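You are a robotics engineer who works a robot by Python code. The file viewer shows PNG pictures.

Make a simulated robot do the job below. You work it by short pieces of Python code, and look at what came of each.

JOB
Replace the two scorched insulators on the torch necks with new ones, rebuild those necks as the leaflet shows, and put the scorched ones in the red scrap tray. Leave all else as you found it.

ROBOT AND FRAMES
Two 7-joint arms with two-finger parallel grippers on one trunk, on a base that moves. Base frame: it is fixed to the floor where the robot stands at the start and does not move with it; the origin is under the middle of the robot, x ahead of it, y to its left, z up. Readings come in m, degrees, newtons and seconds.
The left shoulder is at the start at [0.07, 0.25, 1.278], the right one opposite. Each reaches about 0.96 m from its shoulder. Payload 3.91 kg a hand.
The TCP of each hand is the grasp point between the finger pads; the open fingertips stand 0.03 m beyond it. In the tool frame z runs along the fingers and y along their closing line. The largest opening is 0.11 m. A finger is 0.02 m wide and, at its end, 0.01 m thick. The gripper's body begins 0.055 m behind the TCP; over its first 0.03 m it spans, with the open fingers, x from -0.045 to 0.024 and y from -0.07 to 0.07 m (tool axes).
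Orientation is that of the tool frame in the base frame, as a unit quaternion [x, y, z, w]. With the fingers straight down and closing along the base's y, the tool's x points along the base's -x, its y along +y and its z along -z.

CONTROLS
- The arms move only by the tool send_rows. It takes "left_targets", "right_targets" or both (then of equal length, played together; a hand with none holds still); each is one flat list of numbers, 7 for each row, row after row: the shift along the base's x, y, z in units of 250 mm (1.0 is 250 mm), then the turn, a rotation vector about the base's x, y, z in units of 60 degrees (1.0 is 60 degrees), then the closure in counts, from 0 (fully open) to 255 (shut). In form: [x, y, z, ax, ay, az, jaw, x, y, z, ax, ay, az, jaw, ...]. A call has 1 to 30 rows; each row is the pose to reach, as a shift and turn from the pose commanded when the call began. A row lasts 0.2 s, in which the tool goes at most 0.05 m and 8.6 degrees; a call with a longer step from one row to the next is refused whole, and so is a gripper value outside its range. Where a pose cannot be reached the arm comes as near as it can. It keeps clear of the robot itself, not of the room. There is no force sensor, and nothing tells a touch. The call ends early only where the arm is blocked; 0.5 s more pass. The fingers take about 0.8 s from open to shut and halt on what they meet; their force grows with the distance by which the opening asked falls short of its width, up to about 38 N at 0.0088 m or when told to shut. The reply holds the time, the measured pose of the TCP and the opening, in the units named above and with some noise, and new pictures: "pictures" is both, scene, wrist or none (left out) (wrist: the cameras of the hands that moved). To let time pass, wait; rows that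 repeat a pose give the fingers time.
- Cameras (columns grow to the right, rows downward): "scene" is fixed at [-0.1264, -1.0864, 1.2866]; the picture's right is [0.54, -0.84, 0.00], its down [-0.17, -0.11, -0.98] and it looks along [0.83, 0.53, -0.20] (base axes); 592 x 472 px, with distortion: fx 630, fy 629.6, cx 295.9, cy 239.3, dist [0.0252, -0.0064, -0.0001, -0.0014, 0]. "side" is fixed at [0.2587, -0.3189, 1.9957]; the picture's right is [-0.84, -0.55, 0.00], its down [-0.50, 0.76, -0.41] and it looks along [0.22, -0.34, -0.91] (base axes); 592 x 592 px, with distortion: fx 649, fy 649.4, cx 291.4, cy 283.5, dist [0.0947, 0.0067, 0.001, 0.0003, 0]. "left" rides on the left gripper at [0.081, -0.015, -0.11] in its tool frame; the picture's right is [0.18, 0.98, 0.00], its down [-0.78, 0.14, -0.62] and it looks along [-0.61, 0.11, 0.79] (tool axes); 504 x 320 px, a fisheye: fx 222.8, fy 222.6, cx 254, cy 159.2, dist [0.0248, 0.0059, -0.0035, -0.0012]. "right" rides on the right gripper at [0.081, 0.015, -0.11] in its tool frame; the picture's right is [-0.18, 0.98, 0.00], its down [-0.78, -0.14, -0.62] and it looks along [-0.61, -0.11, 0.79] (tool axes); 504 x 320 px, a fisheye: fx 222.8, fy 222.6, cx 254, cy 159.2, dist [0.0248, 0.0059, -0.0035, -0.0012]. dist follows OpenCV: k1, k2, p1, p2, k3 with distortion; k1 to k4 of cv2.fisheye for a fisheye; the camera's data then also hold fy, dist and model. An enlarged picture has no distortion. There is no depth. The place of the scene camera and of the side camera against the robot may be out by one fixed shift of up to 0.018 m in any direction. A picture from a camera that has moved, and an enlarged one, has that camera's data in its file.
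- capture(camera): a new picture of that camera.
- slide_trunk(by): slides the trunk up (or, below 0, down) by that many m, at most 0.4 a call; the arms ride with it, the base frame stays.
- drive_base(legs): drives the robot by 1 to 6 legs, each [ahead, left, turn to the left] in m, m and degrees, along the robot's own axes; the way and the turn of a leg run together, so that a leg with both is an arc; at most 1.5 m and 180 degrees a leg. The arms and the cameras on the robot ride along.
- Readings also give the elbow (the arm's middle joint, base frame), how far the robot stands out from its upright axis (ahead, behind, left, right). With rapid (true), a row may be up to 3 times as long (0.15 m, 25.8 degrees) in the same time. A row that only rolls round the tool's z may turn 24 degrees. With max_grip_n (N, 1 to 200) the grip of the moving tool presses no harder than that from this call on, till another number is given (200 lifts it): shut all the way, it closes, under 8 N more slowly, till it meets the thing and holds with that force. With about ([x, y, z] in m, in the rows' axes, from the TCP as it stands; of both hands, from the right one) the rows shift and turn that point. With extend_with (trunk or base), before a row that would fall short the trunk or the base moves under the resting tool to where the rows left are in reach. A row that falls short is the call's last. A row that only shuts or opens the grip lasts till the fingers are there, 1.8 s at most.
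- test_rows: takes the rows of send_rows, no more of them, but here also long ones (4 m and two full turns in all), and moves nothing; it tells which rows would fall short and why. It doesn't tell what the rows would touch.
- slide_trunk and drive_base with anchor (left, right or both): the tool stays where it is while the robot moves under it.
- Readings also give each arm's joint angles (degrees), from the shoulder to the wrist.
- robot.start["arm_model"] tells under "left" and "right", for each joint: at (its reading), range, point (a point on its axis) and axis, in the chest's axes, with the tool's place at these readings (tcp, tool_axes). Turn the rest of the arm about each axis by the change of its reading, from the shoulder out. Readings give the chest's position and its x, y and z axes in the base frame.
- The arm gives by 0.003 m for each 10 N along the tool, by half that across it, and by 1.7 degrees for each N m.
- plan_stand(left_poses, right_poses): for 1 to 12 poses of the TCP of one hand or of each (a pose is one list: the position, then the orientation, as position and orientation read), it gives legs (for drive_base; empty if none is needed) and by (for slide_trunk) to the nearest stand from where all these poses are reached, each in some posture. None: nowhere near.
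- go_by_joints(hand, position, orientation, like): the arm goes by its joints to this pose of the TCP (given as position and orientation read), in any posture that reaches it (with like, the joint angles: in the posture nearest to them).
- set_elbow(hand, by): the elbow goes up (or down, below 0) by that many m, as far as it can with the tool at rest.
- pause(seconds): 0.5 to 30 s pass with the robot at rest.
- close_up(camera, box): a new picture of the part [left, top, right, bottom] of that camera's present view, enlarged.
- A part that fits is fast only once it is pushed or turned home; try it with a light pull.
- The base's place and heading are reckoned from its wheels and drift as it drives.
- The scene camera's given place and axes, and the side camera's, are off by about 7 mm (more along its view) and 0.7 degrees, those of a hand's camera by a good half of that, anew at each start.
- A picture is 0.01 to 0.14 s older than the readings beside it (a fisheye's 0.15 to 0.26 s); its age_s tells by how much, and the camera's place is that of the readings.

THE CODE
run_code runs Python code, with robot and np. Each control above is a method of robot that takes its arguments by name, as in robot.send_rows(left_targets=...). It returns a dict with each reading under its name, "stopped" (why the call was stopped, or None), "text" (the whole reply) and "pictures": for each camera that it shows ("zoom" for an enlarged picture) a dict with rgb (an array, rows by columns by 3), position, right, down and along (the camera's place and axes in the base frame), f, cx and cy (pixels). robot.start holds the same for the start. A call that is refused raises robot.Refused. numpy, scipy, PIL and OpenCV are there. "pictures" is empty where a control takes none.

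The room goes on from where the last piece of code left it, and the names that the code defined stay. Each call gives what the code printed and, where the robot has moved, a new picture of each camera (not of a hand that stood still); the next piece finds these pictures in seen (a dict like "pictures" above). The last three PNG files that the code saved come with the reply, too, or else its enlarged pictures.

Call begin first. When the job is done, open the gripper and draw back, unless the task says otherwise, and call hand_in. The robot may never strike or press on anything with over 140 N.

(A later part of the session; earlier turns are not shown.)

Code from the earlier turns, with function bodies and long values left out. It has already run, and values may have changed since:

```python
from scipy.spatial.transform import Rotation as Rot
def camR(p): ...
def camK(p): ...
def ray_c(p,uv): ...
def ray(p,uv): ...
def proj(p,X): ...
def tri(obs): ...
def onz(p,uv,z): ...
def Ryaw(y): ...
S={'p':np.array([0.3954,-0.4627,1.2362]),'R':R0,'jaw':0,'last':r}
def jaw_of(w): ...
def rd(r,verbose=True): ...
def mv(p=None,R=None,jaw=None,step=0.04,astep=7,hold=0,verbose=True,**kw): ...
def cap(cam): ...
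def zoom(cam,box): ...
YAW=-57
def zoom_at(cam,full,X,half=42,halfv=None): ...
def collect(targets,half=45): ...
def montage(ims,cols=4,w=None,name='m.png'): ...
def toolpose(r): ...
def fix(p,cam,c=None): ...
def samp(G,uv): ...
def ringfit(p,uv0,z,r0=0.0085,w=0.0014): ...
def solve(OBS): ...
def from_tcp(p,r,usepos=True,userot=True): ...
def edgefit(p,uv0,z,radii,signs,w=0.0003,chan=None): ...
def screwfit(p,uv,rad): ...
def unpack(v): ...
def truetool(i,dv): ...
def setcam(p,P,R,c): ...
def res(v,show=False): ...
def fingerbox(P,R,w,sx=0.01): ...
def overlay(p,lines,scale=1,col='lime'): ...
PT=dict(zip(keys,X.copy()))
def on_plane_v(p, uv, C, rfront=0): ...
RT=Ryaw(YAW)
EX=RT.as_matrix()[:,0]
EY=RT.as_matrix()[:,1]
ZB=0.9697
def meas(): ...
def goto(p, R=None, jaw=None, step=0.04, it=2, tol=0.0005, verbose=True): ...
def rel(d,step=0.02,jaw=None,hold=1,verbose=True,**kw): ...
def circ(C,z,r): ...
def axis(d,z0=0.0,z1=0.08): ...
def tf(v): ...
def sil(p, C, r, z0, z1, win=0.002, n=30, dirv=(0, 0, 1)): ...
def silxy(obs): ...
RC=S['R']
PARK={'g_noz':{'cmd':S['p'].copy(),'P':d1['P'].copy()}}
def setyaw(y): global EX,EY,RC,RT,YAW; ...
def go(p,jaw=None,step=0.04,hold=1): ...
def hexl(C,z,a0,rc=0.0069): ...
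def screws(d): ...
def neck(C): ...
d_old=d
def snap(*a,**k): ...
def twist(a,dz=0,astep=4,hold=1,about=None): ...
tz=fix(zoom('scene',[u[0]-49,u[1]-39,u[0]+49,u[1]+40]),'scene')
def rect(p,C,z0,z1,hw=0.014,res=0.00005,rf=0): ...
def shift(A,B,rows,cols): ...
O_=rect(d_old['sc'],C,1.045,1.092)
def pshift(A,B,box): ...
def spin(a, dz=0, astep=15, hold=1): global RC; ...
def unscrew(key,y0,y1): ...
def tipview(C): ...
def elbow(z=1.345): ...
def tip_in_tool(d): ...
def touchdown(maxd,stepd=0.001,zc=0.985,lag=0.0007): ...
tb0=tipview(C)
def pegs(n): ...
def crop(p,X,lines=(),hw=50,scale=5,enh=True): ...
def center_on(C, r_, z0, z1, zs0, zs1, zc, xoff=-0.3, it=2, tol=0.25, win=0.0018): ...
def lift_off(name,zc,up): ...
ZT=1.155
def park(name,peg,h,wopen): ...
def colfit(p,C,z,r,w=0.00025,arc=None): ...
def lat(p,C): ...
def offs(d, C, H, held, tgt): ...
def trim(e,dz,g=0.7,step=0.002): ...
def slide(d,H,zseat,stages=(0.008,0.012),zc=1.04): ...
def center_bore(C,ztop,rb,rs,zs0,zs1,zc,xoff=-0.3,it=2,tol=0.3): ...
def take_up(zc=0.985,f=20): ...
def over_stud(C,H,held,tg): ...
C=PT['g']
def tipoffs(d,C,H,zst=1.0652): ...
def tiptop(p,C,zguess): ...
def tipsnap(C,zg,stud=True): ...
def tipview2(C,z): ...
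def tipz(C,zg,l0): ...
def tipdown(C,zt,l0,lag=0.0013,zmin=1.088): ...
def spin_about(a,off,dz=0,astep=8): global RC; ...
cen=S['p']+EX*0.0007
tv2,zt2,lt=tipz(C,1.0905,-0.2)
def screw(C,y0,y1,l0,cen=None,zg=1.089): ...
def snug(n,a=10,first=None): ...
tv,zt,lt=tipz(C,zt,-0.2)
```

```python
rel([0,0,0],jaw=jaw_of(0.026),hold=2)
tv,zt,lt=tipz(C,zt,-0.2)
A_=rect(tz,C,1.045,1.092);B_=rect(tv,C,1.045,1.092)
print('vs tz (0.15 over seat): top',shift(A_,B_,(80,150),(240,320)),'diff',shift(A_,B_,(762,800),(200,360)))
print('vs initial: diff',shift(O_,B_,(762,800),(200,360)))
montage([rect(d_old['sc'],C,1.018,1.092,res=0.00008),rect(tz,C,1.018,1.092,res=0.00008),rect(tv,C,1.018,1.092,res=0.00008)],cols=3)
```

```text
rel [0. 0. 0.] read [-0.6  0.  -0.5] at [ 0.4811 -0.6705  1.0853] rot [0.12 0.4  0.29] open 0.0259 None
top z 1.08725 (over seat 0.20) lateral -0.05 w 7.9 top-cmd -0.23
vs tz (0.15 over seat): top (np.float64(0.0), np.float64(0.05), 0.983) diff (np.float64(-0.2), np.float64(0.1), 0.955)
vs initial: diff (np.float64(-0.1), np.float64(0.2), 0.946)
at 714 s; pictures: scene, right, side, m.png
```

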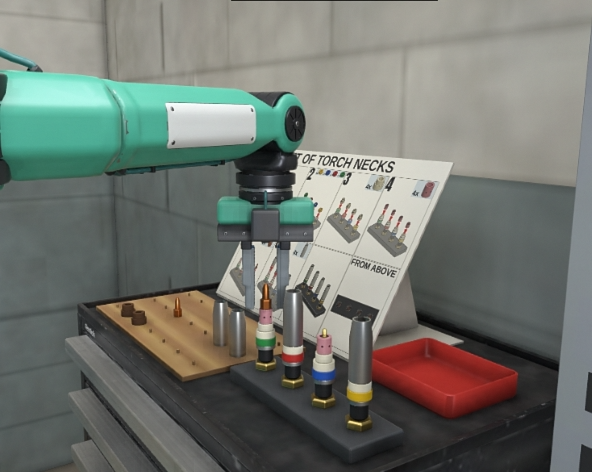

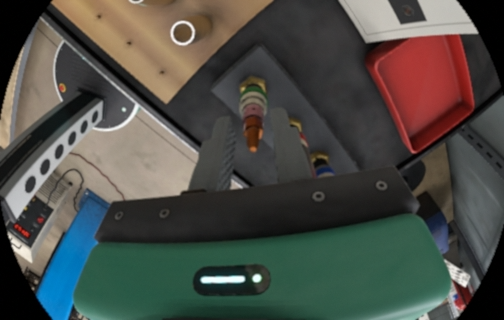

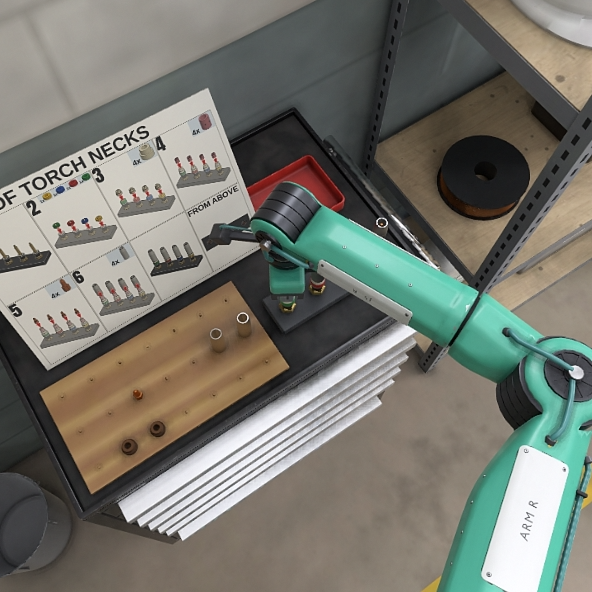

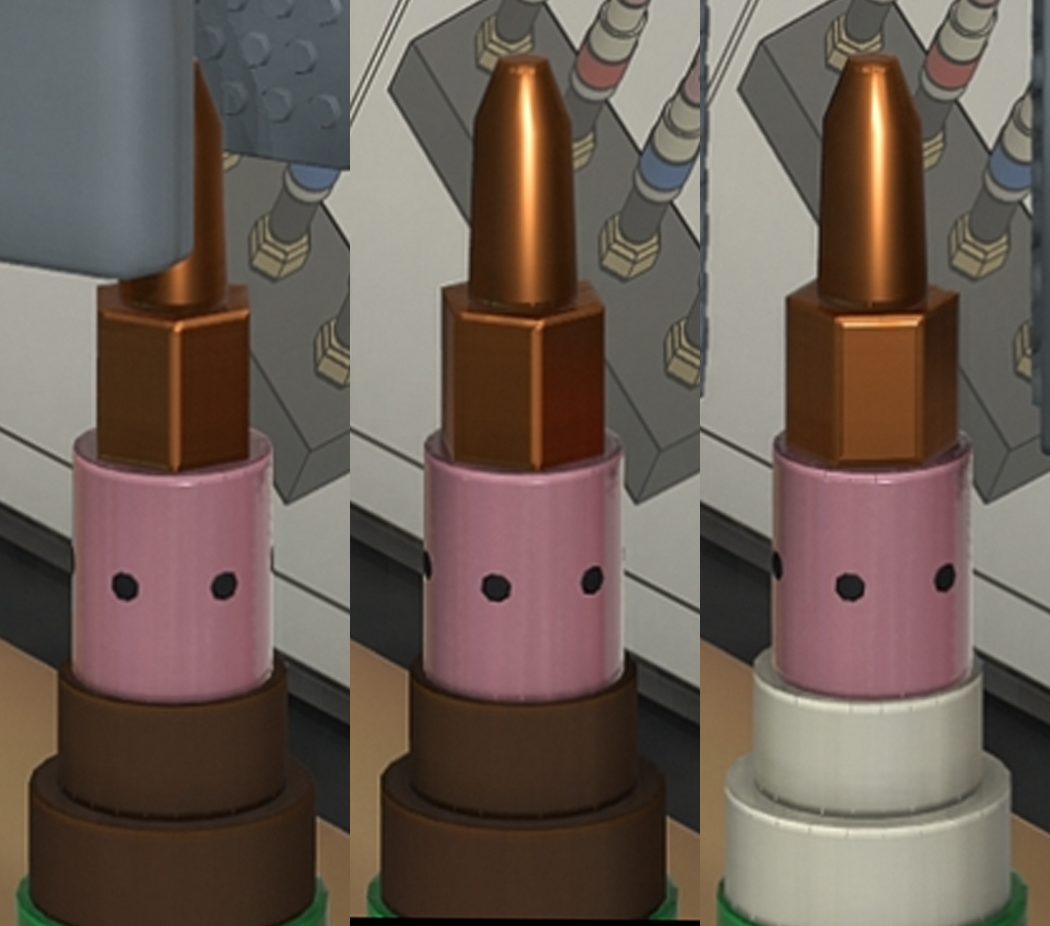

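```python
def hexang(p,C,ztop):
    # azimuth (mod 60) of the hex corners, from the bright upright edges
    im=rect(p,C,ztop-0.029,ztop-0.023,hw=0.008).astype(float).sum(2).mean(0);return im
spin(-88,astep=15)
rel([0,0,0],jaw=255,hold=3)
rel([0,0,-0.0012],verbose=False)
res_=snug(4,a=23)
rel([0,0,0.001],verbose=False)
rel([0,0,0],jaw=jaw_of(0.026),hold=2)
tv,zt,lt=tipz(C,zt,-0.2)
B_=rect(tv,C,1.045,1.092)
print('vs tz (0.15 over seat): top',shift(A_,B_,(80,150),(240,320)),'diff vs initial',shift(O_,B_,(762,800),(200,360)))
montage([rect(d_old['sc'],C,1.018,1.092,res=0.00008),rect(tv,C,1.018,1.092,res=0.00008)],cols=3)
```

```text
spin to -233.6 rot [-0.26  0.    0.11] at [ 0.4813 -0.6706  1.0857] open 0.0259 j7 53.7
rel [0. 0. 0.] read [-1.  -1.3  1.2] at [ 0.4803 -0.6719  1.0869] rot [-0.31  0.16  0.11] open 0.0119 None
spin to -256.6 rot [-0.04  0.32  0.57] at [ 0.4805 -0.6721  1.0868] open 0.0118 j7 76.1
spin to -279.6 rot [-0.24  0.1   0.19] at [ 0.4804 -0.672   1.0867] open 0.0118 j7 99.4
spin to -302.6 rot [-0.17  0.3   0.4 ] at [ 0.4805 -0.672   1.0867] open 0.0118 j7 122.1
spin to -325.6 rot [0.08 0.14 0.51] at [ 0.4806 -0.6721  1.0867] open 0.0118 j7 144.9
rel [0. 0. 0.] read [1.7 2.2 0.6] at [ 0.4823 -0.6699  1.0873] rot [0.01 0.36 0.4 ] open 0.0261 None
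top z 1.08710 (over seat 0.05) lateral -0.05 w 7.9 top-cmd 0.03
vs tz (0.15 over seat): top (np.float64(-0.05), np.float64(-0.05), 0.98) diff vs initial (np.float64(-0.2), np.float64(0.1), 0.927)
at 727 s; pictures: scene, right, side, m.png
```

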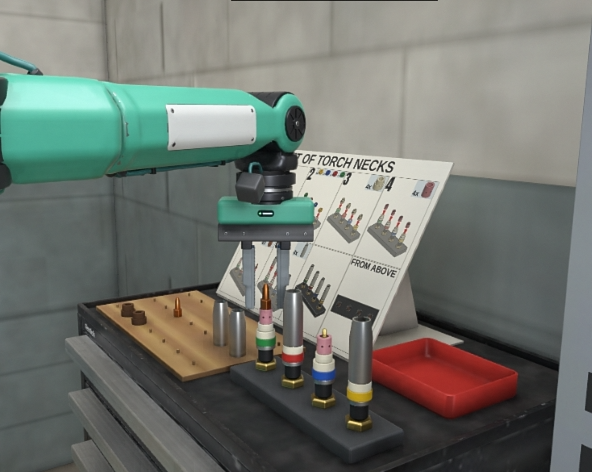

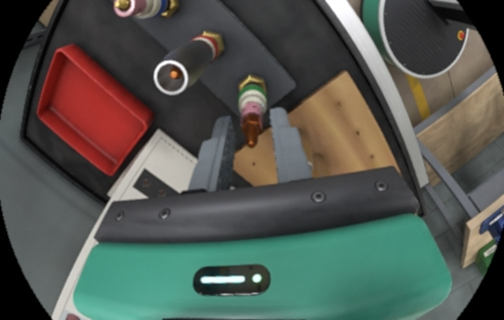

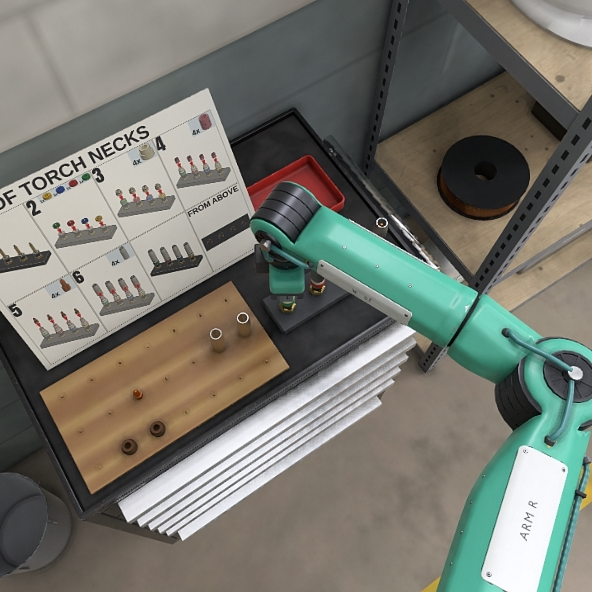

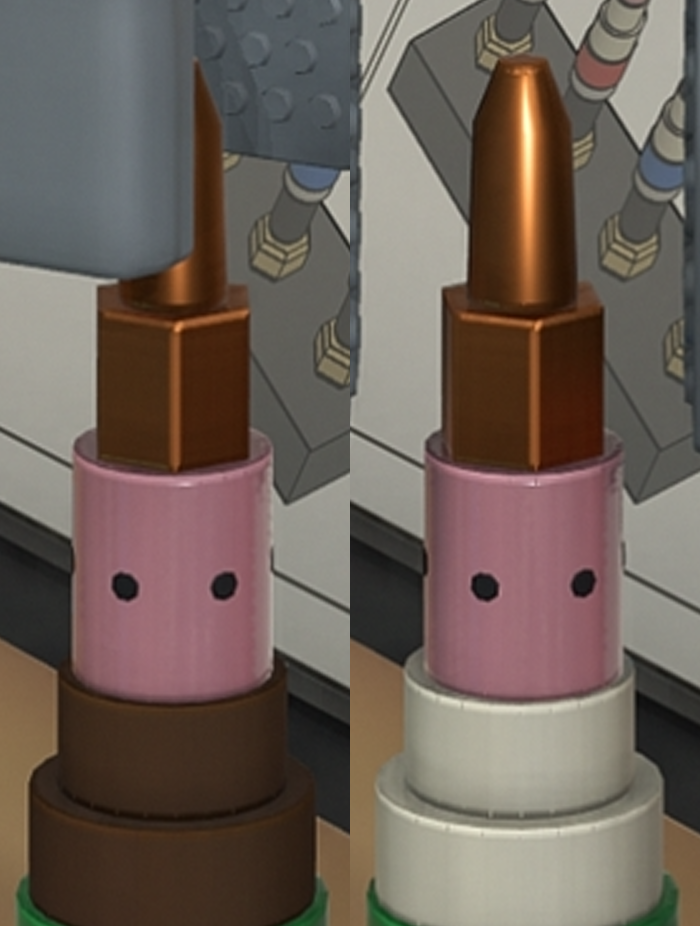

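```python
spin(-259-YAW,astep=15)
rel([0,0,0],jaw=255,hold=3)
rel([0,0,-0.001],verbose=False)
res_=snug(5,a=8)
rel([0,0,0.001],verbose=False)
rel([0,0,0],jaw=jaw_of(0.026),hold=2)
spin(-325.6-YAW,astep=15)
tv,zt,lt=tipz(C,zt,-0.2)
B_=rect(tv,C,1.045,1.092)
print('vs tz (0.15 over seat): top',shift(A_,B_,(80,150),(240,320)),'diff vs initial',shift(O_,B_,(762,800),(200,360)))
montage([rect(d_old['sc'],C,1.018,1.092,res=0.00008),rect(tv,C,1.018,1.092,res=0.00008)],cols=3)
```

```text
spin to -259.0 rot [-0.02  0.16  0.03] at [ 0.4823 -0.6699  1.0869] open 0.0261 j7 78.9
rel [0. 0. 0.] read [-1.6 -0.4 -0.9] at [ 0.4807 -0.6703  1.086 ] rot [-0.03  0.32 -0.04] open 0.0128 None
spin to -267.0 rot [-0.08  0.08  0.32] at [ 0.4801 -0.6709  1.0855] open 0.0127 j7 86.6
spin to -275.0 rot [-0.32  0.18  0.13] at [ 0.4802 -0.6709  1.0855] open 0.0124 j7 94.9
spin to -283.0 rot [-0.25 -0.05  0.66] at [ 0.4802 -0.6705  1.0854] open 0.012 j7 102.5
spin to -291.0 rot [-0.45  0.25  0.38] at [ 0.4803 -0.6705  1.0854] open 0.012 j7 110.5
spin to -299.0 rot [-0.1  -0.06  0.34] at [ 0.4803 -0.6705  1.0854] open 0.012 j7 118.6
rel [0. 0. 0.] read [ 2.3  0.3 -0.5] at [ 0.4826 -0.6702  1.0849] rot [-0.22  0.14  0.18] open 0.0259 None
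spin to -325.6 rot [-0.14  0.08 -0.1 ] at [ 0.4821 -0.6703  1.0852] open 0.0259 j7 145.7
top z 1.08705 (over seat -0.00) lateral -0.05 w 7.9 top-cmd 0.07
vs tz (0.15 over seat): top (np.float64(-0.05), np.float64(-0.05), 0.985) diff vs initial (np.float64(-0.05), np.float64(0.05), 0.965)
at 737 s; pictures: scene, side, m.png
```

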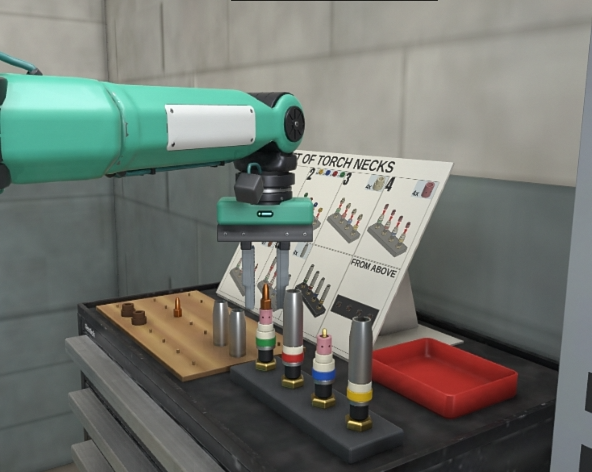

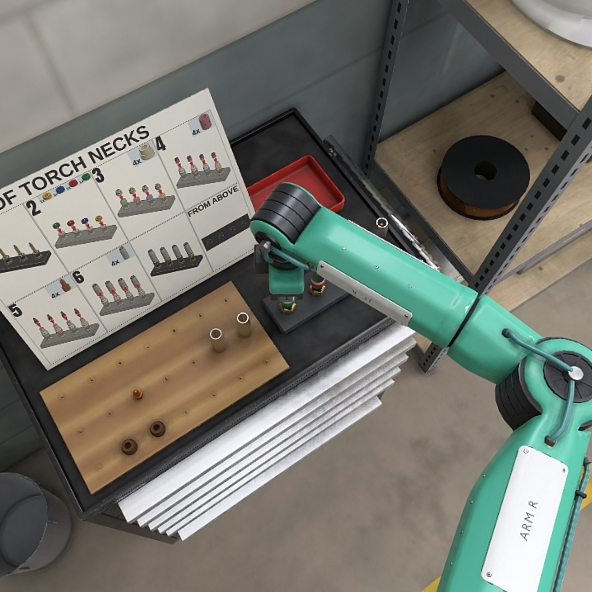

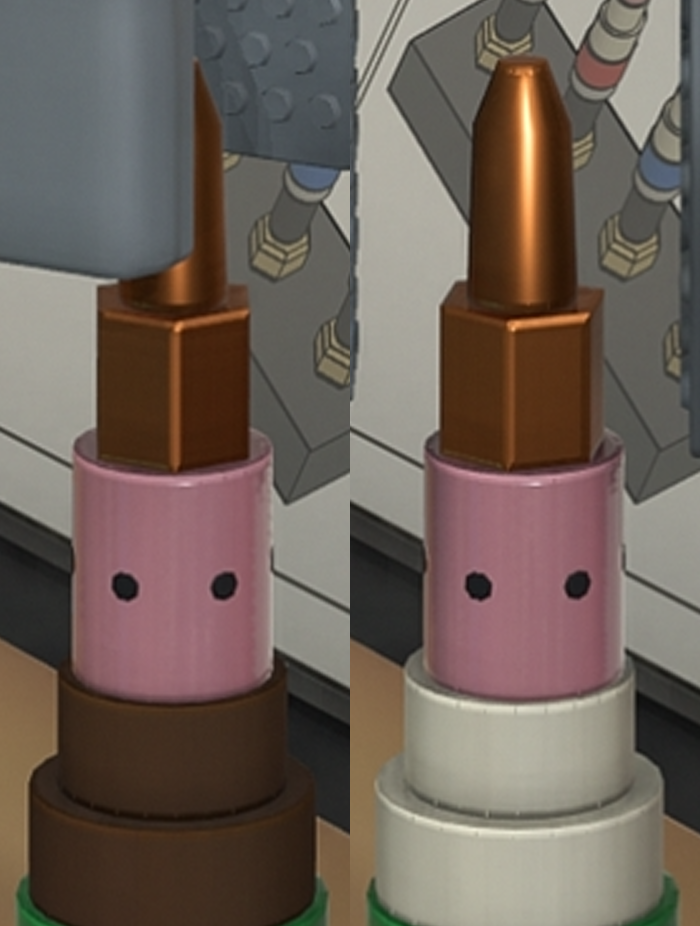

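```python
spin(-275-YAW,astep=15)
rel([0,0,0],jaw=255,hold=3)
rel([0,0,-0.0006],verbose=False)
res_=snug(4,a=7)
rel([0,0,0.0006],verbose=False)
rel([0,0,0],jaw=jaw_of(0.026),hold=2)
spin(-325.6-YAW,astep=15)
tv0=tv;tv,zt,lt=tipz(C,zt,-0.2)
montage([rect(tv0,C,1.036,1.092,res=0.00008),rect(tv,C,1.036,1.092,res=0.00008)],cols=3)
```

```text
spin to -275.0 rot [-0.32  0.18  0.54] at [ 0.4822 -0.6703  1.0856] open 0.0259 j7 94.5
rel [0. 0. 0.] read [-1.9  1.3  0.8] at [ 0.4803 -0.669   1.0864] rot [ 0.01  0.32 -0.11] open 0.0127 None
spin to -282.0 rot [-0.29  0.36  0.39] at [ 0.4804 -0.6693  1.0863] open 0.0129 j7 101.5
spin to -289.0 rot [0.12 0.23 0.45] at [ 0.4804 -0.6715  1.0859] open 0.0124 j7 108.3
spin to -296.0 rot [-0.08  0.35  0.27] at [ 0.4805 -0.6713  1.0859] open 0.0122 j7 115.6
spin to -303.0 rot [-0.1  -0.05  0.23] at [ 0.4806 -0.6712  1.0858] open 0.0121 j7 122.8
rel [0. 0. 0.] read [ 1.2  0.3 -0.5] at [ 0.4818 -0.6709  1.0853] rot [-0.05  0.1   0.23] open 0.0262 None
spin to -325.6 rot [-0.18  0.19  0.15] at [ 0.4818 -0.6711  1.0856] open 0.0262 j7 145.4
top z 1.08705 (over seat -0.00) lateral -0.02 w 8.0 top-cmd 0.13
at 748 s; pictures: scene, side, m.png
```

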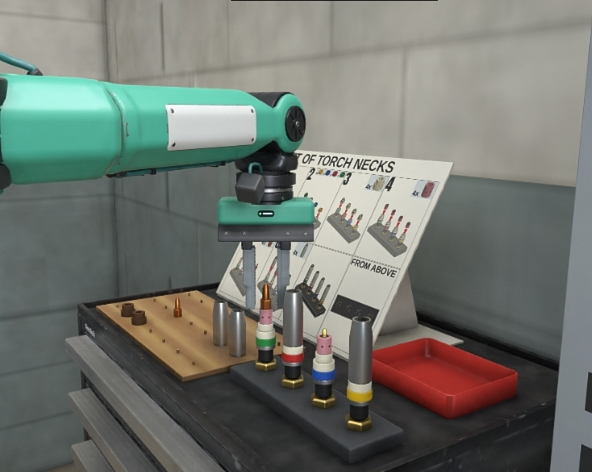

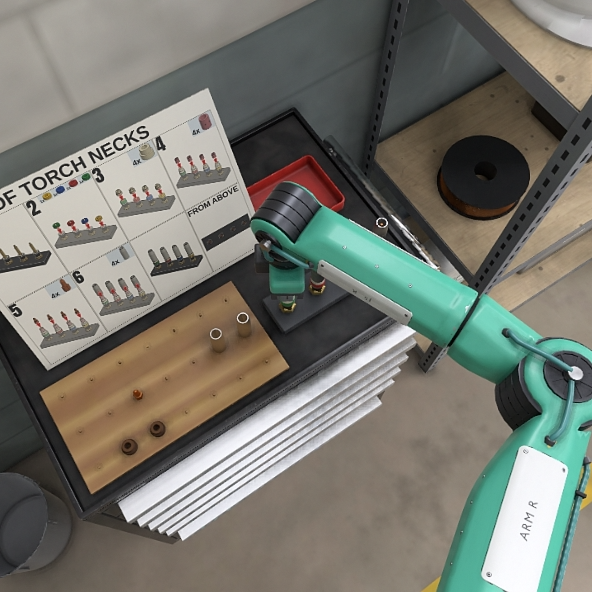

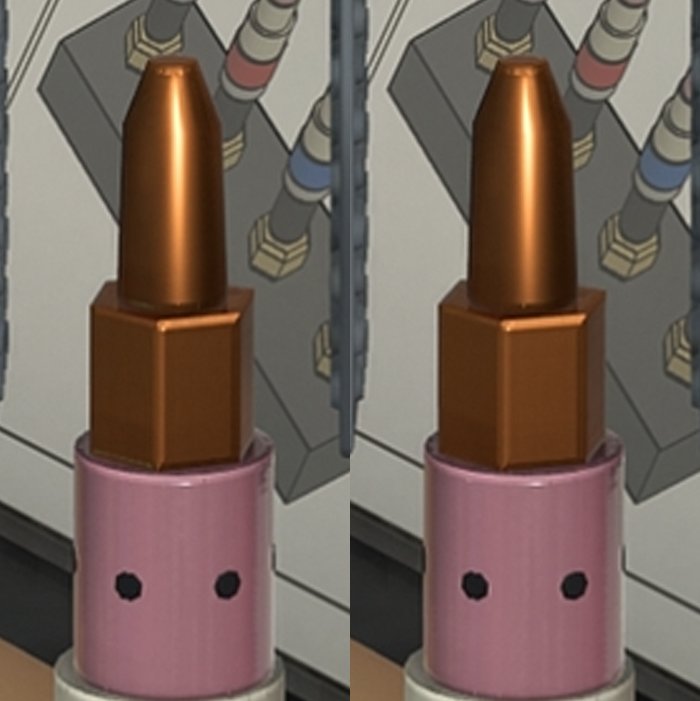

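```python
rel([0,0,0.045],step=0.008);spin(-57-YAW,astep=20)
_,Q=meas();print((Q*RT.inv()).as_rotvec(degrees=True),(RC*RT.inv()).as_rotvec(degrees=True))
go([*C[:2],1.14]);C=PARK['b_tip']['P'][:2]+EX[:2]*0.0003
go([0.52,-0.56,1.14]);elbow();go([*C[:2],1.14]);go([*C[:2],1.045],step=0.02)
d=snap(zc=0.985,wz=0.985);m,rr,t,q=sil(d['sc'],C,.0043,ZB+.015,ZB+.023);print(m,rr,q)
go([*C[:2],ZB+0.031+0.0013],step=0.007)
d=snap(zc=0.985,wz=0.985);xy,r2,q2=colfit(d['wr'],C,ZB+.031,.0015);print(r2,q2,'tool-part',tf(d['P'][:2]-xy),'part-C',tf(xy-C))
montage([overlay(d['sc'],[axis(d)]),overlay(d['wr'],[axis(d),circ(xy,ZB+.031,.0017),hexl(xy,ZB+.0126,YAW+120)])],cols=4,w=500)
```

```text
rel [ 0.  0. 45.] read [ 0.   0.3 45.6] at [ 0.4818 -0.6707  1.1312] rot [-0.18  0.18  0.26] open 0.0262 None
spin to -57.0 rot [-0.1   0.05  0.28] at [ 0.4812 -0.6712  1.1303] open 0.0262 j7 -123.3
[-0.1007  0.0547  0.2821] [-0.1622  0.0213  0.2088]
go [ 0.4806 -0.6712  1.14  ] read err [0.2 1.1 0.2] rot [-0.1   0.05  0.18] open 0.0262 j [36.6, 85.0, -28.1, 87.7, -94.6, 98.4, -123.2] None
go [ 0.52 -0.56  1.14] read err [ 0.3 -1.  -0.2] rot [-0.1   0.05  0.18] open 0.0262 j [46.1, 74.4, -32.4, 96.8, -99.6, 105.7, -107.7] None
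elbow [0.1619, -0.64, 1.2688] [61.2, 78.4, -52.3, 96.8, -94.7, 100.1, -107.0] [0.5208, -0.5609, 1.1396]
go [ 0.5967 -0.4165  1.14  ] read err [-0.   1.9  0.2] rot [-0.1   0.05  0.18] open 0.0262 j [68.2, 58.9, -55.8, 95.5, -100.2, 106.1, -91.4] None
go [ 0.5967 -0.4165  1.045 ] read err [-0.4  0.7  0.6] rot [-0.1   0.05  0.18] open 0.0262 j [59.9, 59.3, -58.7, 94.8, -104.7, 96.0, -92.6] None
snap P [ 0.5964 -0.4165  1.0454] P-cmd [-0.36 -0.02  0.4 ] q 103 tilt [-0.12  0.13  0.19]
0.14000000000000556 4.159999999999999 [31. 20.]
go [ 0.5967 -0.4165  1.002 ] read err [-1.3  0.3 -1.5] rot [-0.05  0.16  0.18] open 0.0262 j [56.6, 58.5, -60.2, 93.2, -106.8, 91.4, -93.3] None
snap P [ 0.5964 -0.4168  1.0014] P-cmd [-0.3  -0.33 -0.62] q 76 tilt [-0.13  0.14  0.18]
1.3993542543896682 91.53607076307802 tool-part [-0.5529 -0.546 ] part-C [0.4397 0.1131]
at 763 s; pictures: scene, right, side, m.png
```

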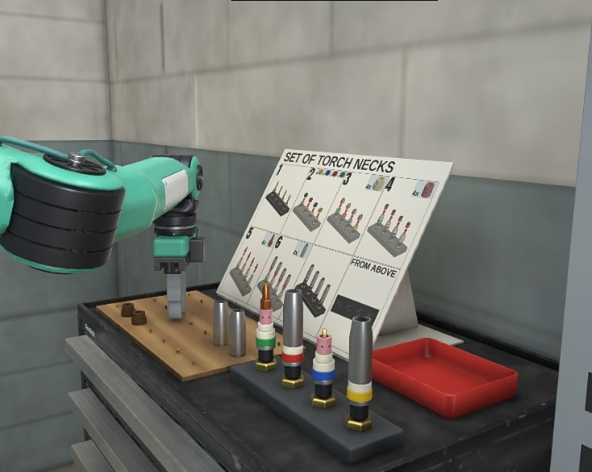

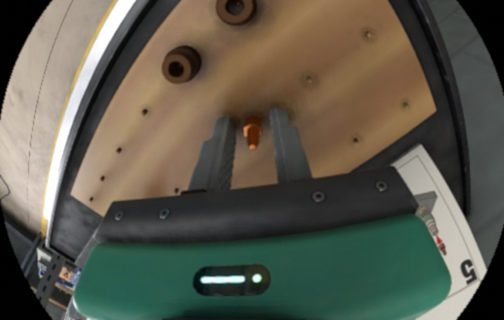

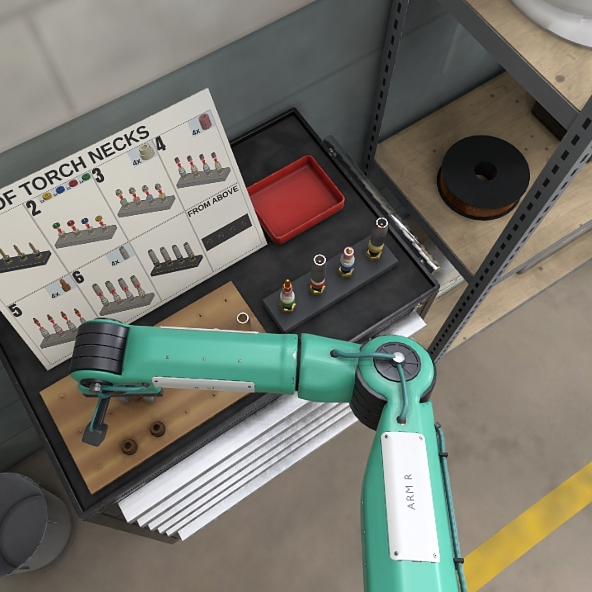

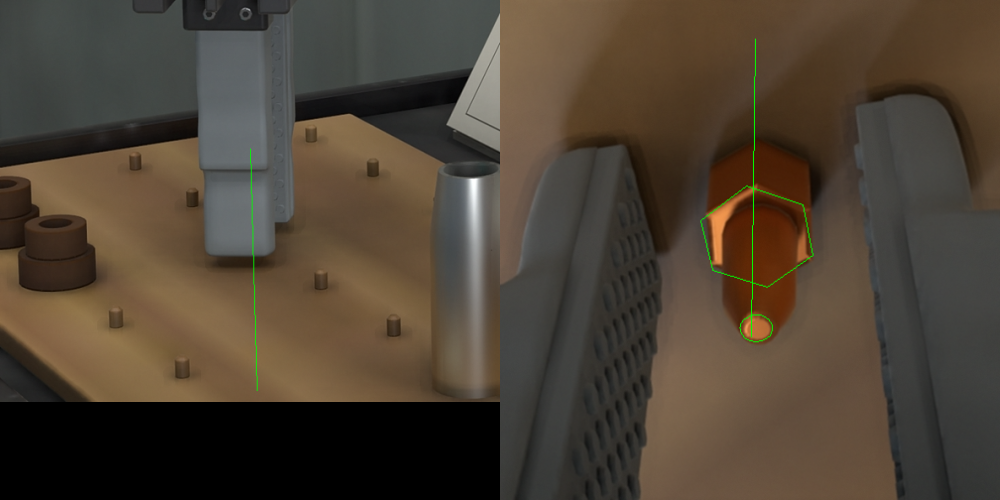

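```python
rel(EY*0.0005+EX*0.0003,verbose=False)
H=take_up(f=200);C=PT['b']
go([*C[:2],ZT]);go([*C[:2],1.0652+0.015+H+0.001],step=0.01)
d=snap(zc=1.07,wz=1.08);e=tipoffs(d,C,H);dA=d
spin(-151.3-YAW,astep=12);d=tipsnap(C,1.112)
print('stud lateral',sil(d['sc'],C,.0024,1.059,1.063,0.0012))
montage([overlay(dA['wr'],[axis(dA),circ(dA['a'],dA['zb']+.031,.0015),circ(dA['b'],1.0652,.0015)]),overlay(d['wr'],[circ(d['a'],d['zt'],.0014),circ(d['b'],1.0652,.0014)]),rect(d['sc'],C,1.052,1.116,res=0.0001)],cols=3)
```

```text
rel [0. 0. 0.] read [-0.2  0.   0.1] at [ 0.5971 -0.4162  1.0009] rot [-0.05  0.16  0.18] open 0.0125 None
snap P [ 0.5967 -0.4159  1.0008] P-cmd [-0.32  0.12 -1.15] q 51 tilt [-0.09  0.2   0.2 ]
hang 0.0311478093140225
rel [ 0.  0. 20.] read [-0.5 -0.5 20.2] at [ 0.5966 -0.4167  1.0211] rot [-0.05  0.16  0.18] open 0.0125 None
go [ 0.597 -0.416  1.155] read err [ 0.6  1.  -0.5] rot [-0.15  0.21  0.18] open 0.0125 j [71.0, 59.2, -57.7, 95.2, -98.5, 106.6, -91.2] None
go [ 0.4324 -0.7809  1.155 ] read err [-0.9 -0.5 -0.7] rot [-0.26  0.01  0.18] open 0.0125 j [59.7, 91.3, -54.4, 74.1, -91.2, 95.0, -140.3] None
go [ 0.4324 -0.7809  1.1123] read err [-0.3  1.  -1.5] rot [-0.26  0.01  0.18] open 0.0125 j [55.9, 91.8, -57.6, 74.8, -88.9, 88.4, -139.9] None
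snap P [ 0.4322 -0.7805  1.1121] P-cmd [-0.18  0.45 -0.28] q 148 tilt [-0.29  0.02  0.22]
  tip face r 1.76 q 25 tip-tool [-0.1531  0.2943] stud face r 1.43 q 95 stud-C [ 0.1037 -0.1976] scene stud off -0.02 r 2.38 TIP-STUD (hand) [0.2158 0.5858]
spin to -151.3 rot [0.05 0.25 0.01] at [ 0.4322 -0.7809  1.1115] open 0.0125 j7 -45.6
top z 1.1118 under 1.0808 scene lateral -0.80 (w 7.9); face r 1.39 q 56 tip-tool [-0.1004  0.8091]; flange r 11.46 q 41 tip-flange [-1.676 -0.401]; stud r 1.48 q 128 tip-stud [-1.0896 -0.448 ]
stud lateral (np.float64(-0.03999999999999686), np.float64(2.36), array([ 0.493, -0.87 ,  0.   ]), array([75., 76.]))
at 776 s; pictures: scene, right, side, m.png
```

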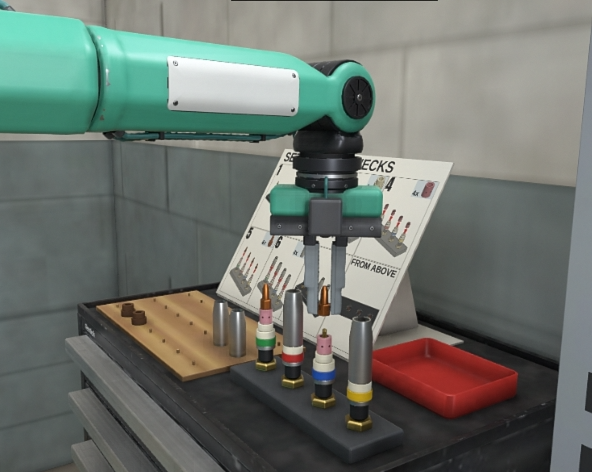

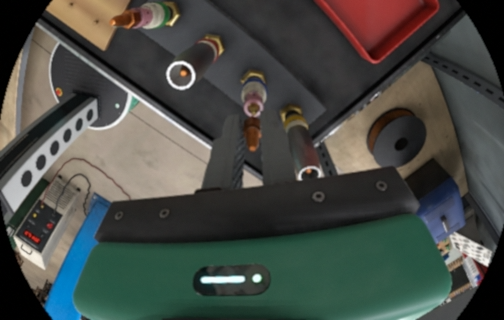

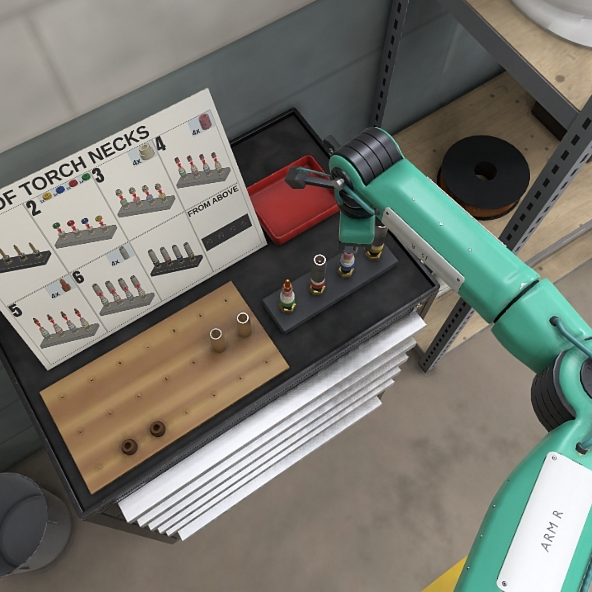

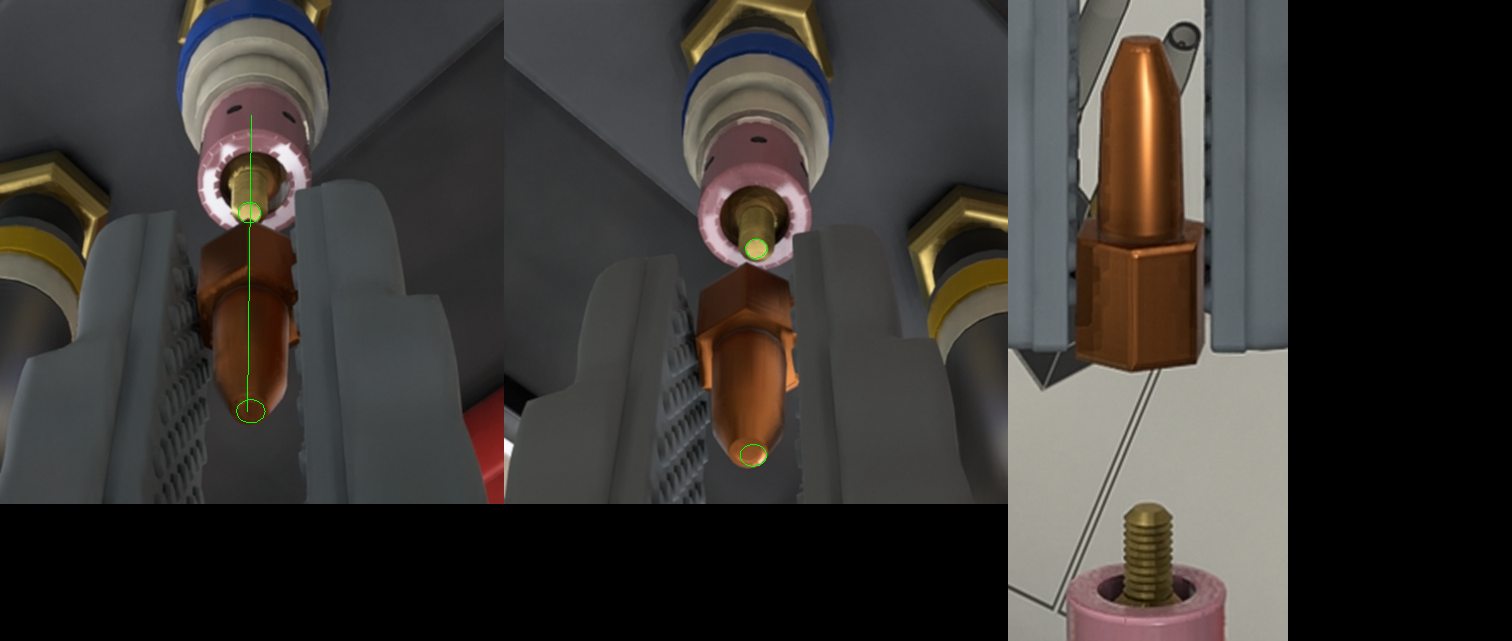

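```python
rel(np.r_[(EX*0.0006+EY*0.0008)[:2],-0.0015],step=0.002);d=tipsnap(C,1.110)
ex=tf(d['P'][:2]+EX[:2]*0.0003+d['R'][:2,2]*0.031-d['b'])[0];print('x err',ex)
rel(np.r_[(-EX*ex*0.7/1e3-EY*(d['lt']+0.03)*0.7/1e3)[:2],-0.007],step=0.002);tv,zt,lt=tipz(C,1.103,-0.03)
rel(np.r_[(-EY*lt*0.7/1e3)[:2],1.0975-zt],step=0.0015);tv,zt,lt=tipz(C,1.0975,-0.03);tv0=tv
tv,zt=tipdown(C,zt,-0.03)
montage([overlay(d['wr'],[circ(d['b'],1.0652,.0014)]),rect(tv0,C,1.052,1.102,res=0.0001),rect(tv,C,1.052,1.102,res=0.0001)],cols=3)
```

```text
rel [ 0.91 -0.41 -1.5 ] read [ 1.1  0.6 -2.6] at [ 0.4332 -0.7804  1.109 ] rot [-0.06  0.22  0.15] open 0.0125 None
top z 1.1103 under 1.0794 scene lateral -0.10 (w 7.9); face r 1.49 q 53 tip-tool [-0.0844  0.6956]; flange r 11.48 q 41 tip-flange [-1.1368  0.2549]; stud r 1.15 q 64 tip-stud [-0.0587 -0.8416]
x err 0.3256318460004348
rel [-0.18 -0.15 -7.  ] read [-0.1 -0.5 -6.2] at [ 0.4328 -0.7809  1.103 ] rot [-0.06  0.22  0.15] open 0.0125 None
top z 1.10380 (over seat 16.75) lateral -0.14 w 8.2 top-cmd -0.05
rel [ 0.05 -0.09 -6.3 ] read [ 1.   0.7 -6.2] at [ 0.4337 -0.7803  1.0969] rot [-0.06  0.22  0.15] open 0.0125 None
top z 1.09670 (over seat 9.65) lateral 0.06 w 8.0 top-cmd -0.85
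top z 1.09555 (over seat 8.50) lateral 0.46 w 8.0 top-cmd -0.80
top z 1.09395 (over seat 6.90) lateral 0.21 w 8.0 top-cmd -1.20
top z 1.09265 (over seat 5.60) lateral 0.66 w 8.0 top-cmd -1.30
top z 1.09200 (over seat 4.95) lateral 0.15 w 8.0 top-cmd -0.75
top z 1.09025 (over seat 3.20) lateral 0.03 w 7.9 top-cmd -1.30
top z 1.09025 (over seat 3.20) lateral 0.01 w 8.0 top-cmd -0.10
top z 1.09025 (over seat 3.20) lateral -0.02 w 8.0 top-cmd 1.10
at 788 s; pictures: scene, right, side, m.png
```

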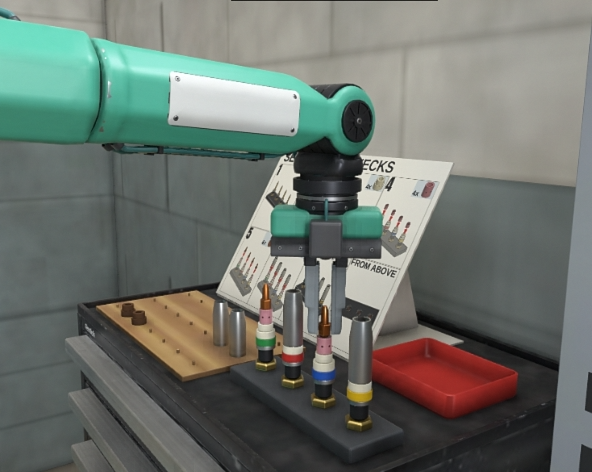

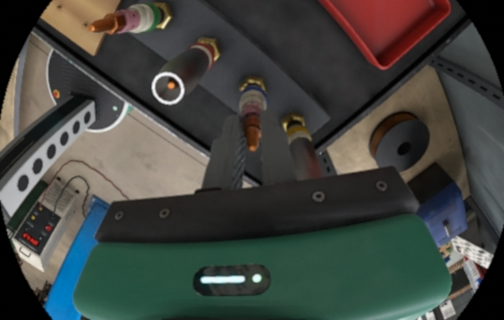

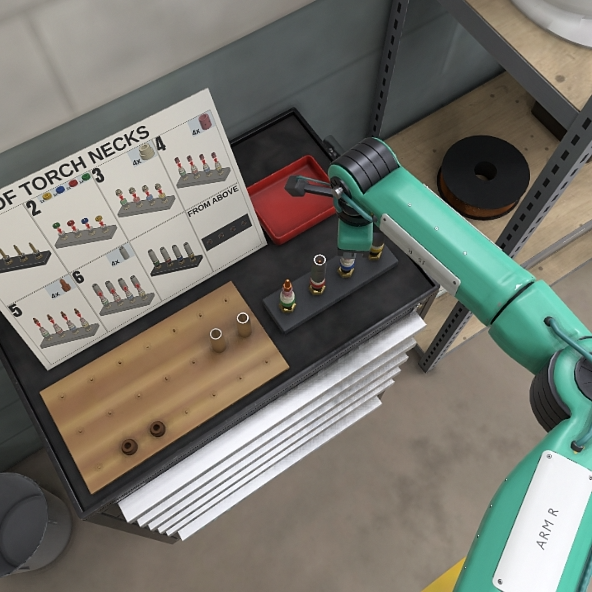

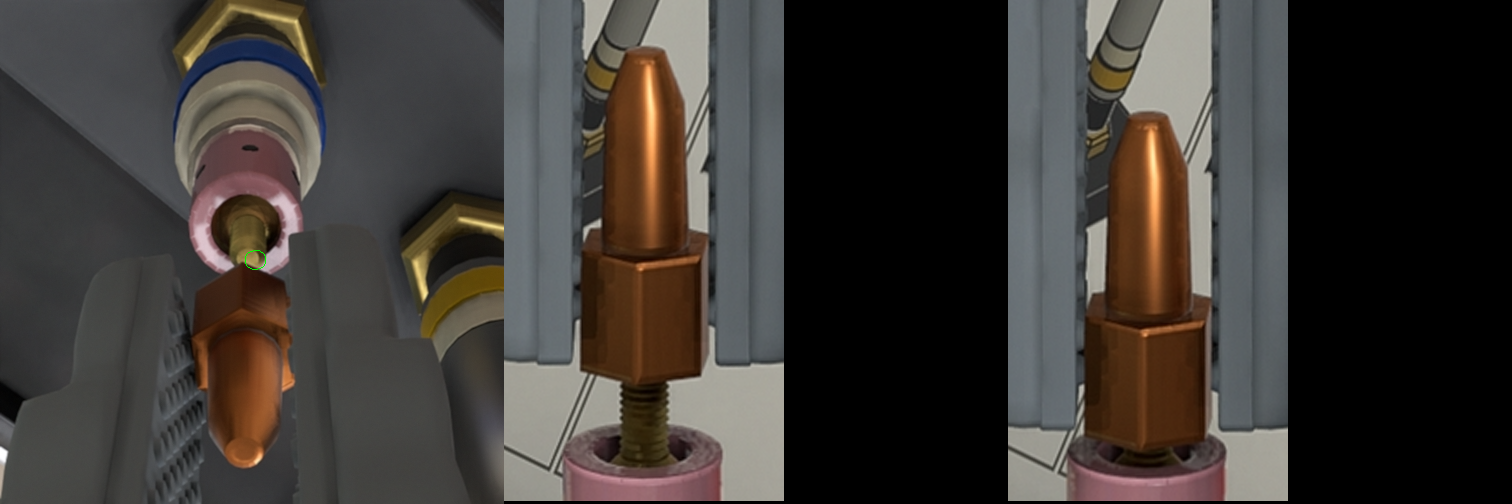

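```python
rel([0,0,0.0008],verbose=False)
cen=S['p']+EX*0.0002
spin_about(-180,np.array([0.0002,0]),dz=-0.0004)
tv,zt,lt=tipz(C,1.0898,-0.03)
rel([0,0,0.004],step=0.001,hold=2)
tv2,zt2,lt=tipz(C,1.0905,-0.03)
if zt2>1.0902: raise RuntimeError('not caught')
rel([0,0,-0.0027],step=0.001)
for k in range(4):
    tv,zt,lt=screw(C,-61.3,-331.3,-0.03,cen if k==0 else None,zg=zt)
montage([rect(tv,C,1.036,1.092,res=0.00008),rect(tb0,C,1.036,1.092,res=0.00008)],cols=2)
```

```text
spin to -241.3 rot [-0.47 -0.12  0.37] at [ 0.4329 -0.782   1.0888] open 0.0124 j7 44.0
spin to -331.3 rot [-0.34  0.39  0.01] at [ 0.4336 -0.7813  1.0892] open 0.0121 j7 134.3
top z 1.08990 (over seat 2.85) lateral -0.02 w 8.0 top-cmd 0.35
rel [0. 0. 4.] read [0.  0.  0.1] at [ 0.4336 -0.7813  1.0893] rot [-0.34  0.39  0.26] open 0.0121 None
top z 1.08990 (over seat 2.85) lateral -0.02 w 7.9 top-cmd -3.65
rel [ 0.   0.  -2.7] read [0. 0. 0.] at [ 0.4336 -0.7813  1.0893] rot [-0.34  0.39  0.26] open 0.0121 None
spin to -61.3 rot [-0.1   0.06  0.12] at [ 0.4321 -0.7808  1.0897] open 0.026 j7 -136.0
spin to -331.3 rot [-0.25  0.53 -0.21] at [ 0.4329 -0.7811  1.0893] open 0.0121 j7 134.4
top z 1.08925 (over seat 2.20) lateral -0.02 w 7.9 top-cmd -1.00
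spin to -61.3 rot [-0.1   0.06  0.22] at [ 0.4322 -0.781   1.0893] open 0.0258 j7 -136.0
spin to -331.3 rot [-0.06  0.22 -0.21] at [ 0.4335 -0.7815  1.0885] open 0.0121 j7 134.3
top z 1.08865 (over seat 1.60) lateral 0.01 w 8.0 top-cmd -1.00
spin to -61.3 rot [-0.06 -0.1   0.37] at [ 0.4318 -0.7809  1.0884] open 0.0259 j7 -136.2
spin to -331.3 rot [-0.17  0.19 -0.1 ] at [ 0.4321 -0.7813  1.09  ] open 0.0118 j7 134.3
top z 1.08805 (over seat 1.00) lateral 0.01 w 8.0 top-cmd -1.00
spin to -61.3 rot [-0.1   0.06  0.37] at [ 0.4342 -0.7817  1.0887] open 0.026 j7 -136.3
spin to -331.3 rot [-0.17  0.19  0.01] at [ 0.4331 -0.7812  1.0876] open 0.0119 j7 134.2
top z 1.08745 (over seat 0.40) lateral 0.01 w 8.0 top-cmd -1.00
at 849 s; pictures: scene, right, side, m.png
```

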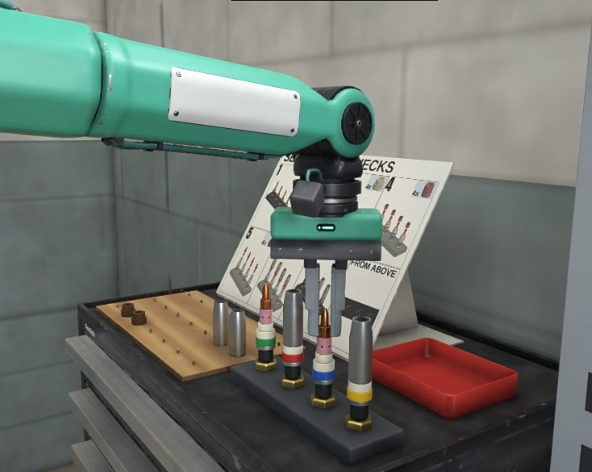

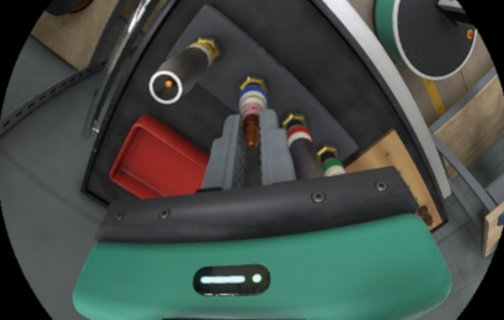

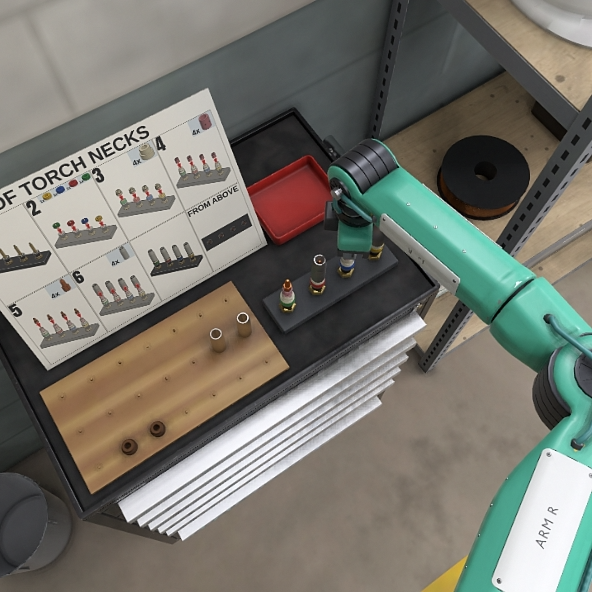

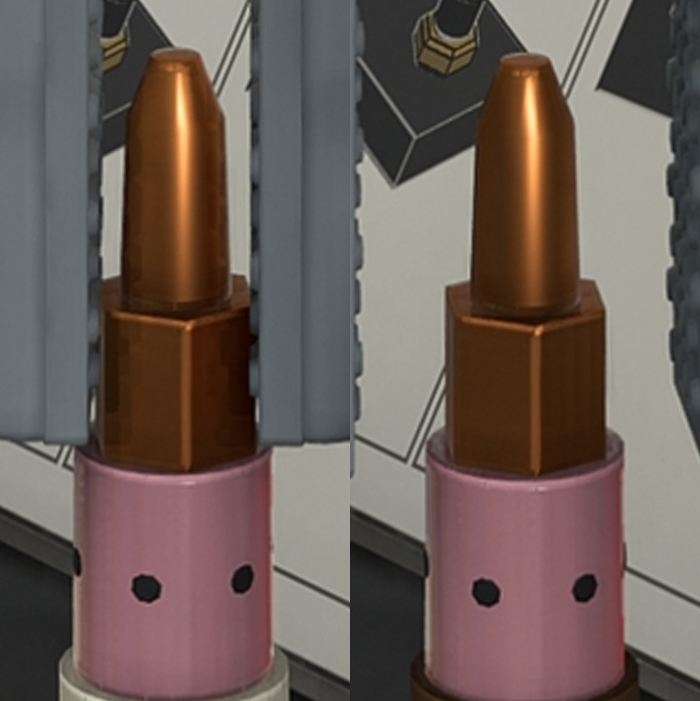

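```python
rel([0,0,0],jaw=jaw_of(0.026),hold=1,verbose=False);rel([0,0,-0.0006],verbose=False);spin(180,astep=22)
rel([0,0,0],jaw=255,hold=3);rel([0,0,-0.0008],verbose=False)
res_=snug(5,a=30)
if not res_: res_=snug(5,a=10)
rel([0,0,0.0008],verbose=False);rel([0,0,0],jaw=jaw_of(0.026),hold=2)
spin(-331.3-YAW,astep=15)
tv,zt,lt=tipz(C,zt,-0.03)
print('vs original',shift(rect(tb0,C,1.045,1.092),rect(tv,C,1.045,1.092),(80,150),(240,320)))
montage([rect(tv,C,1.036,1.092,res=0.00008),rect(tb0,C,1.036,1.092,res=0.00008)],cols=2)
```

```text
spin to -151.3 rot [-0.2   0.3   0.37] at [ 0.4334 -0.7801  1.0871] open 0.0261 j7 -46.0
rel [0. 0. 0.] read [-0.2 -0.8  0.7] at [ 0.4332 -0.7809  1.0878] rot [-0.2   0.3   0.37] open 0.012 None
spin to -181.3 rot [-0.11  0.23  0.38] at [ 0.4333 -0.7813  1.0877] open 0.012 j7 -16.3
spin to -211.3 rot [0.06 0.22 0.45] at [ 0.4343 -0.7818  1.0871] open 0.012 j7 13.6
spin to -241.3 rot [-0.45  0.14  0.37] at [ 0.434  -0.782   1.0871] open 0.012 j7 43.8
spin to -271.3 rot [-0.32  0.17  0.17] at [ 0.4325 -0.7812  1.0867] open 0.012 j7 74.0
spin to -301.3 rot [-0.27  0.24  0.38] at [ 0.4322 -0.7811  1.0866] open 0.012 j7 103.7
spin to -311.3 rot [-0.2   0.16  0.59] at [ 0.4321 -0.781   1.0866] open 0.012 j7 113.6
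spin to -321.3 rot [-0.22  0.29  0.45] at [ 0.4321 -0.7809  1.0866] open 0.012 j7 123.6
spin to -331.3 rot [-0.11  0.44  0.37] at [ 0.4321 -0.7808  1.0865] open 0.012 j7 133.7
spin to -341.3 rot [-0.13  0.09  0.3 ] at [ 0.4322 -0.7823  1.0868] open 0.0121 j7 143.9
spin to -351.3 rot [-0.15  0.45  0.48] at [ 0.4323 -0.7823  1.0868] open 0.0121 j7 153.5
rel [0. 0. 0.] read [ 0.9  2.8 -1.1] at [ 0.4332 -0.7795  1.0857] rot [0.23 0.02 0.36] open 0.0263 None
spin to -331.3 rot [0.22 0.06 0.26] at [ 0.4336 -0.7795  1.0859] open 0.0263 j7 133.7
top z 1.08705 (over seat -0.00) lateral 0.03 w 7.9 top-cmd -0.35
vs original (np.float64(0.0), np.float64(0.0), 0.984)
at 876 s; pictures: scene, right, side, m.png
```

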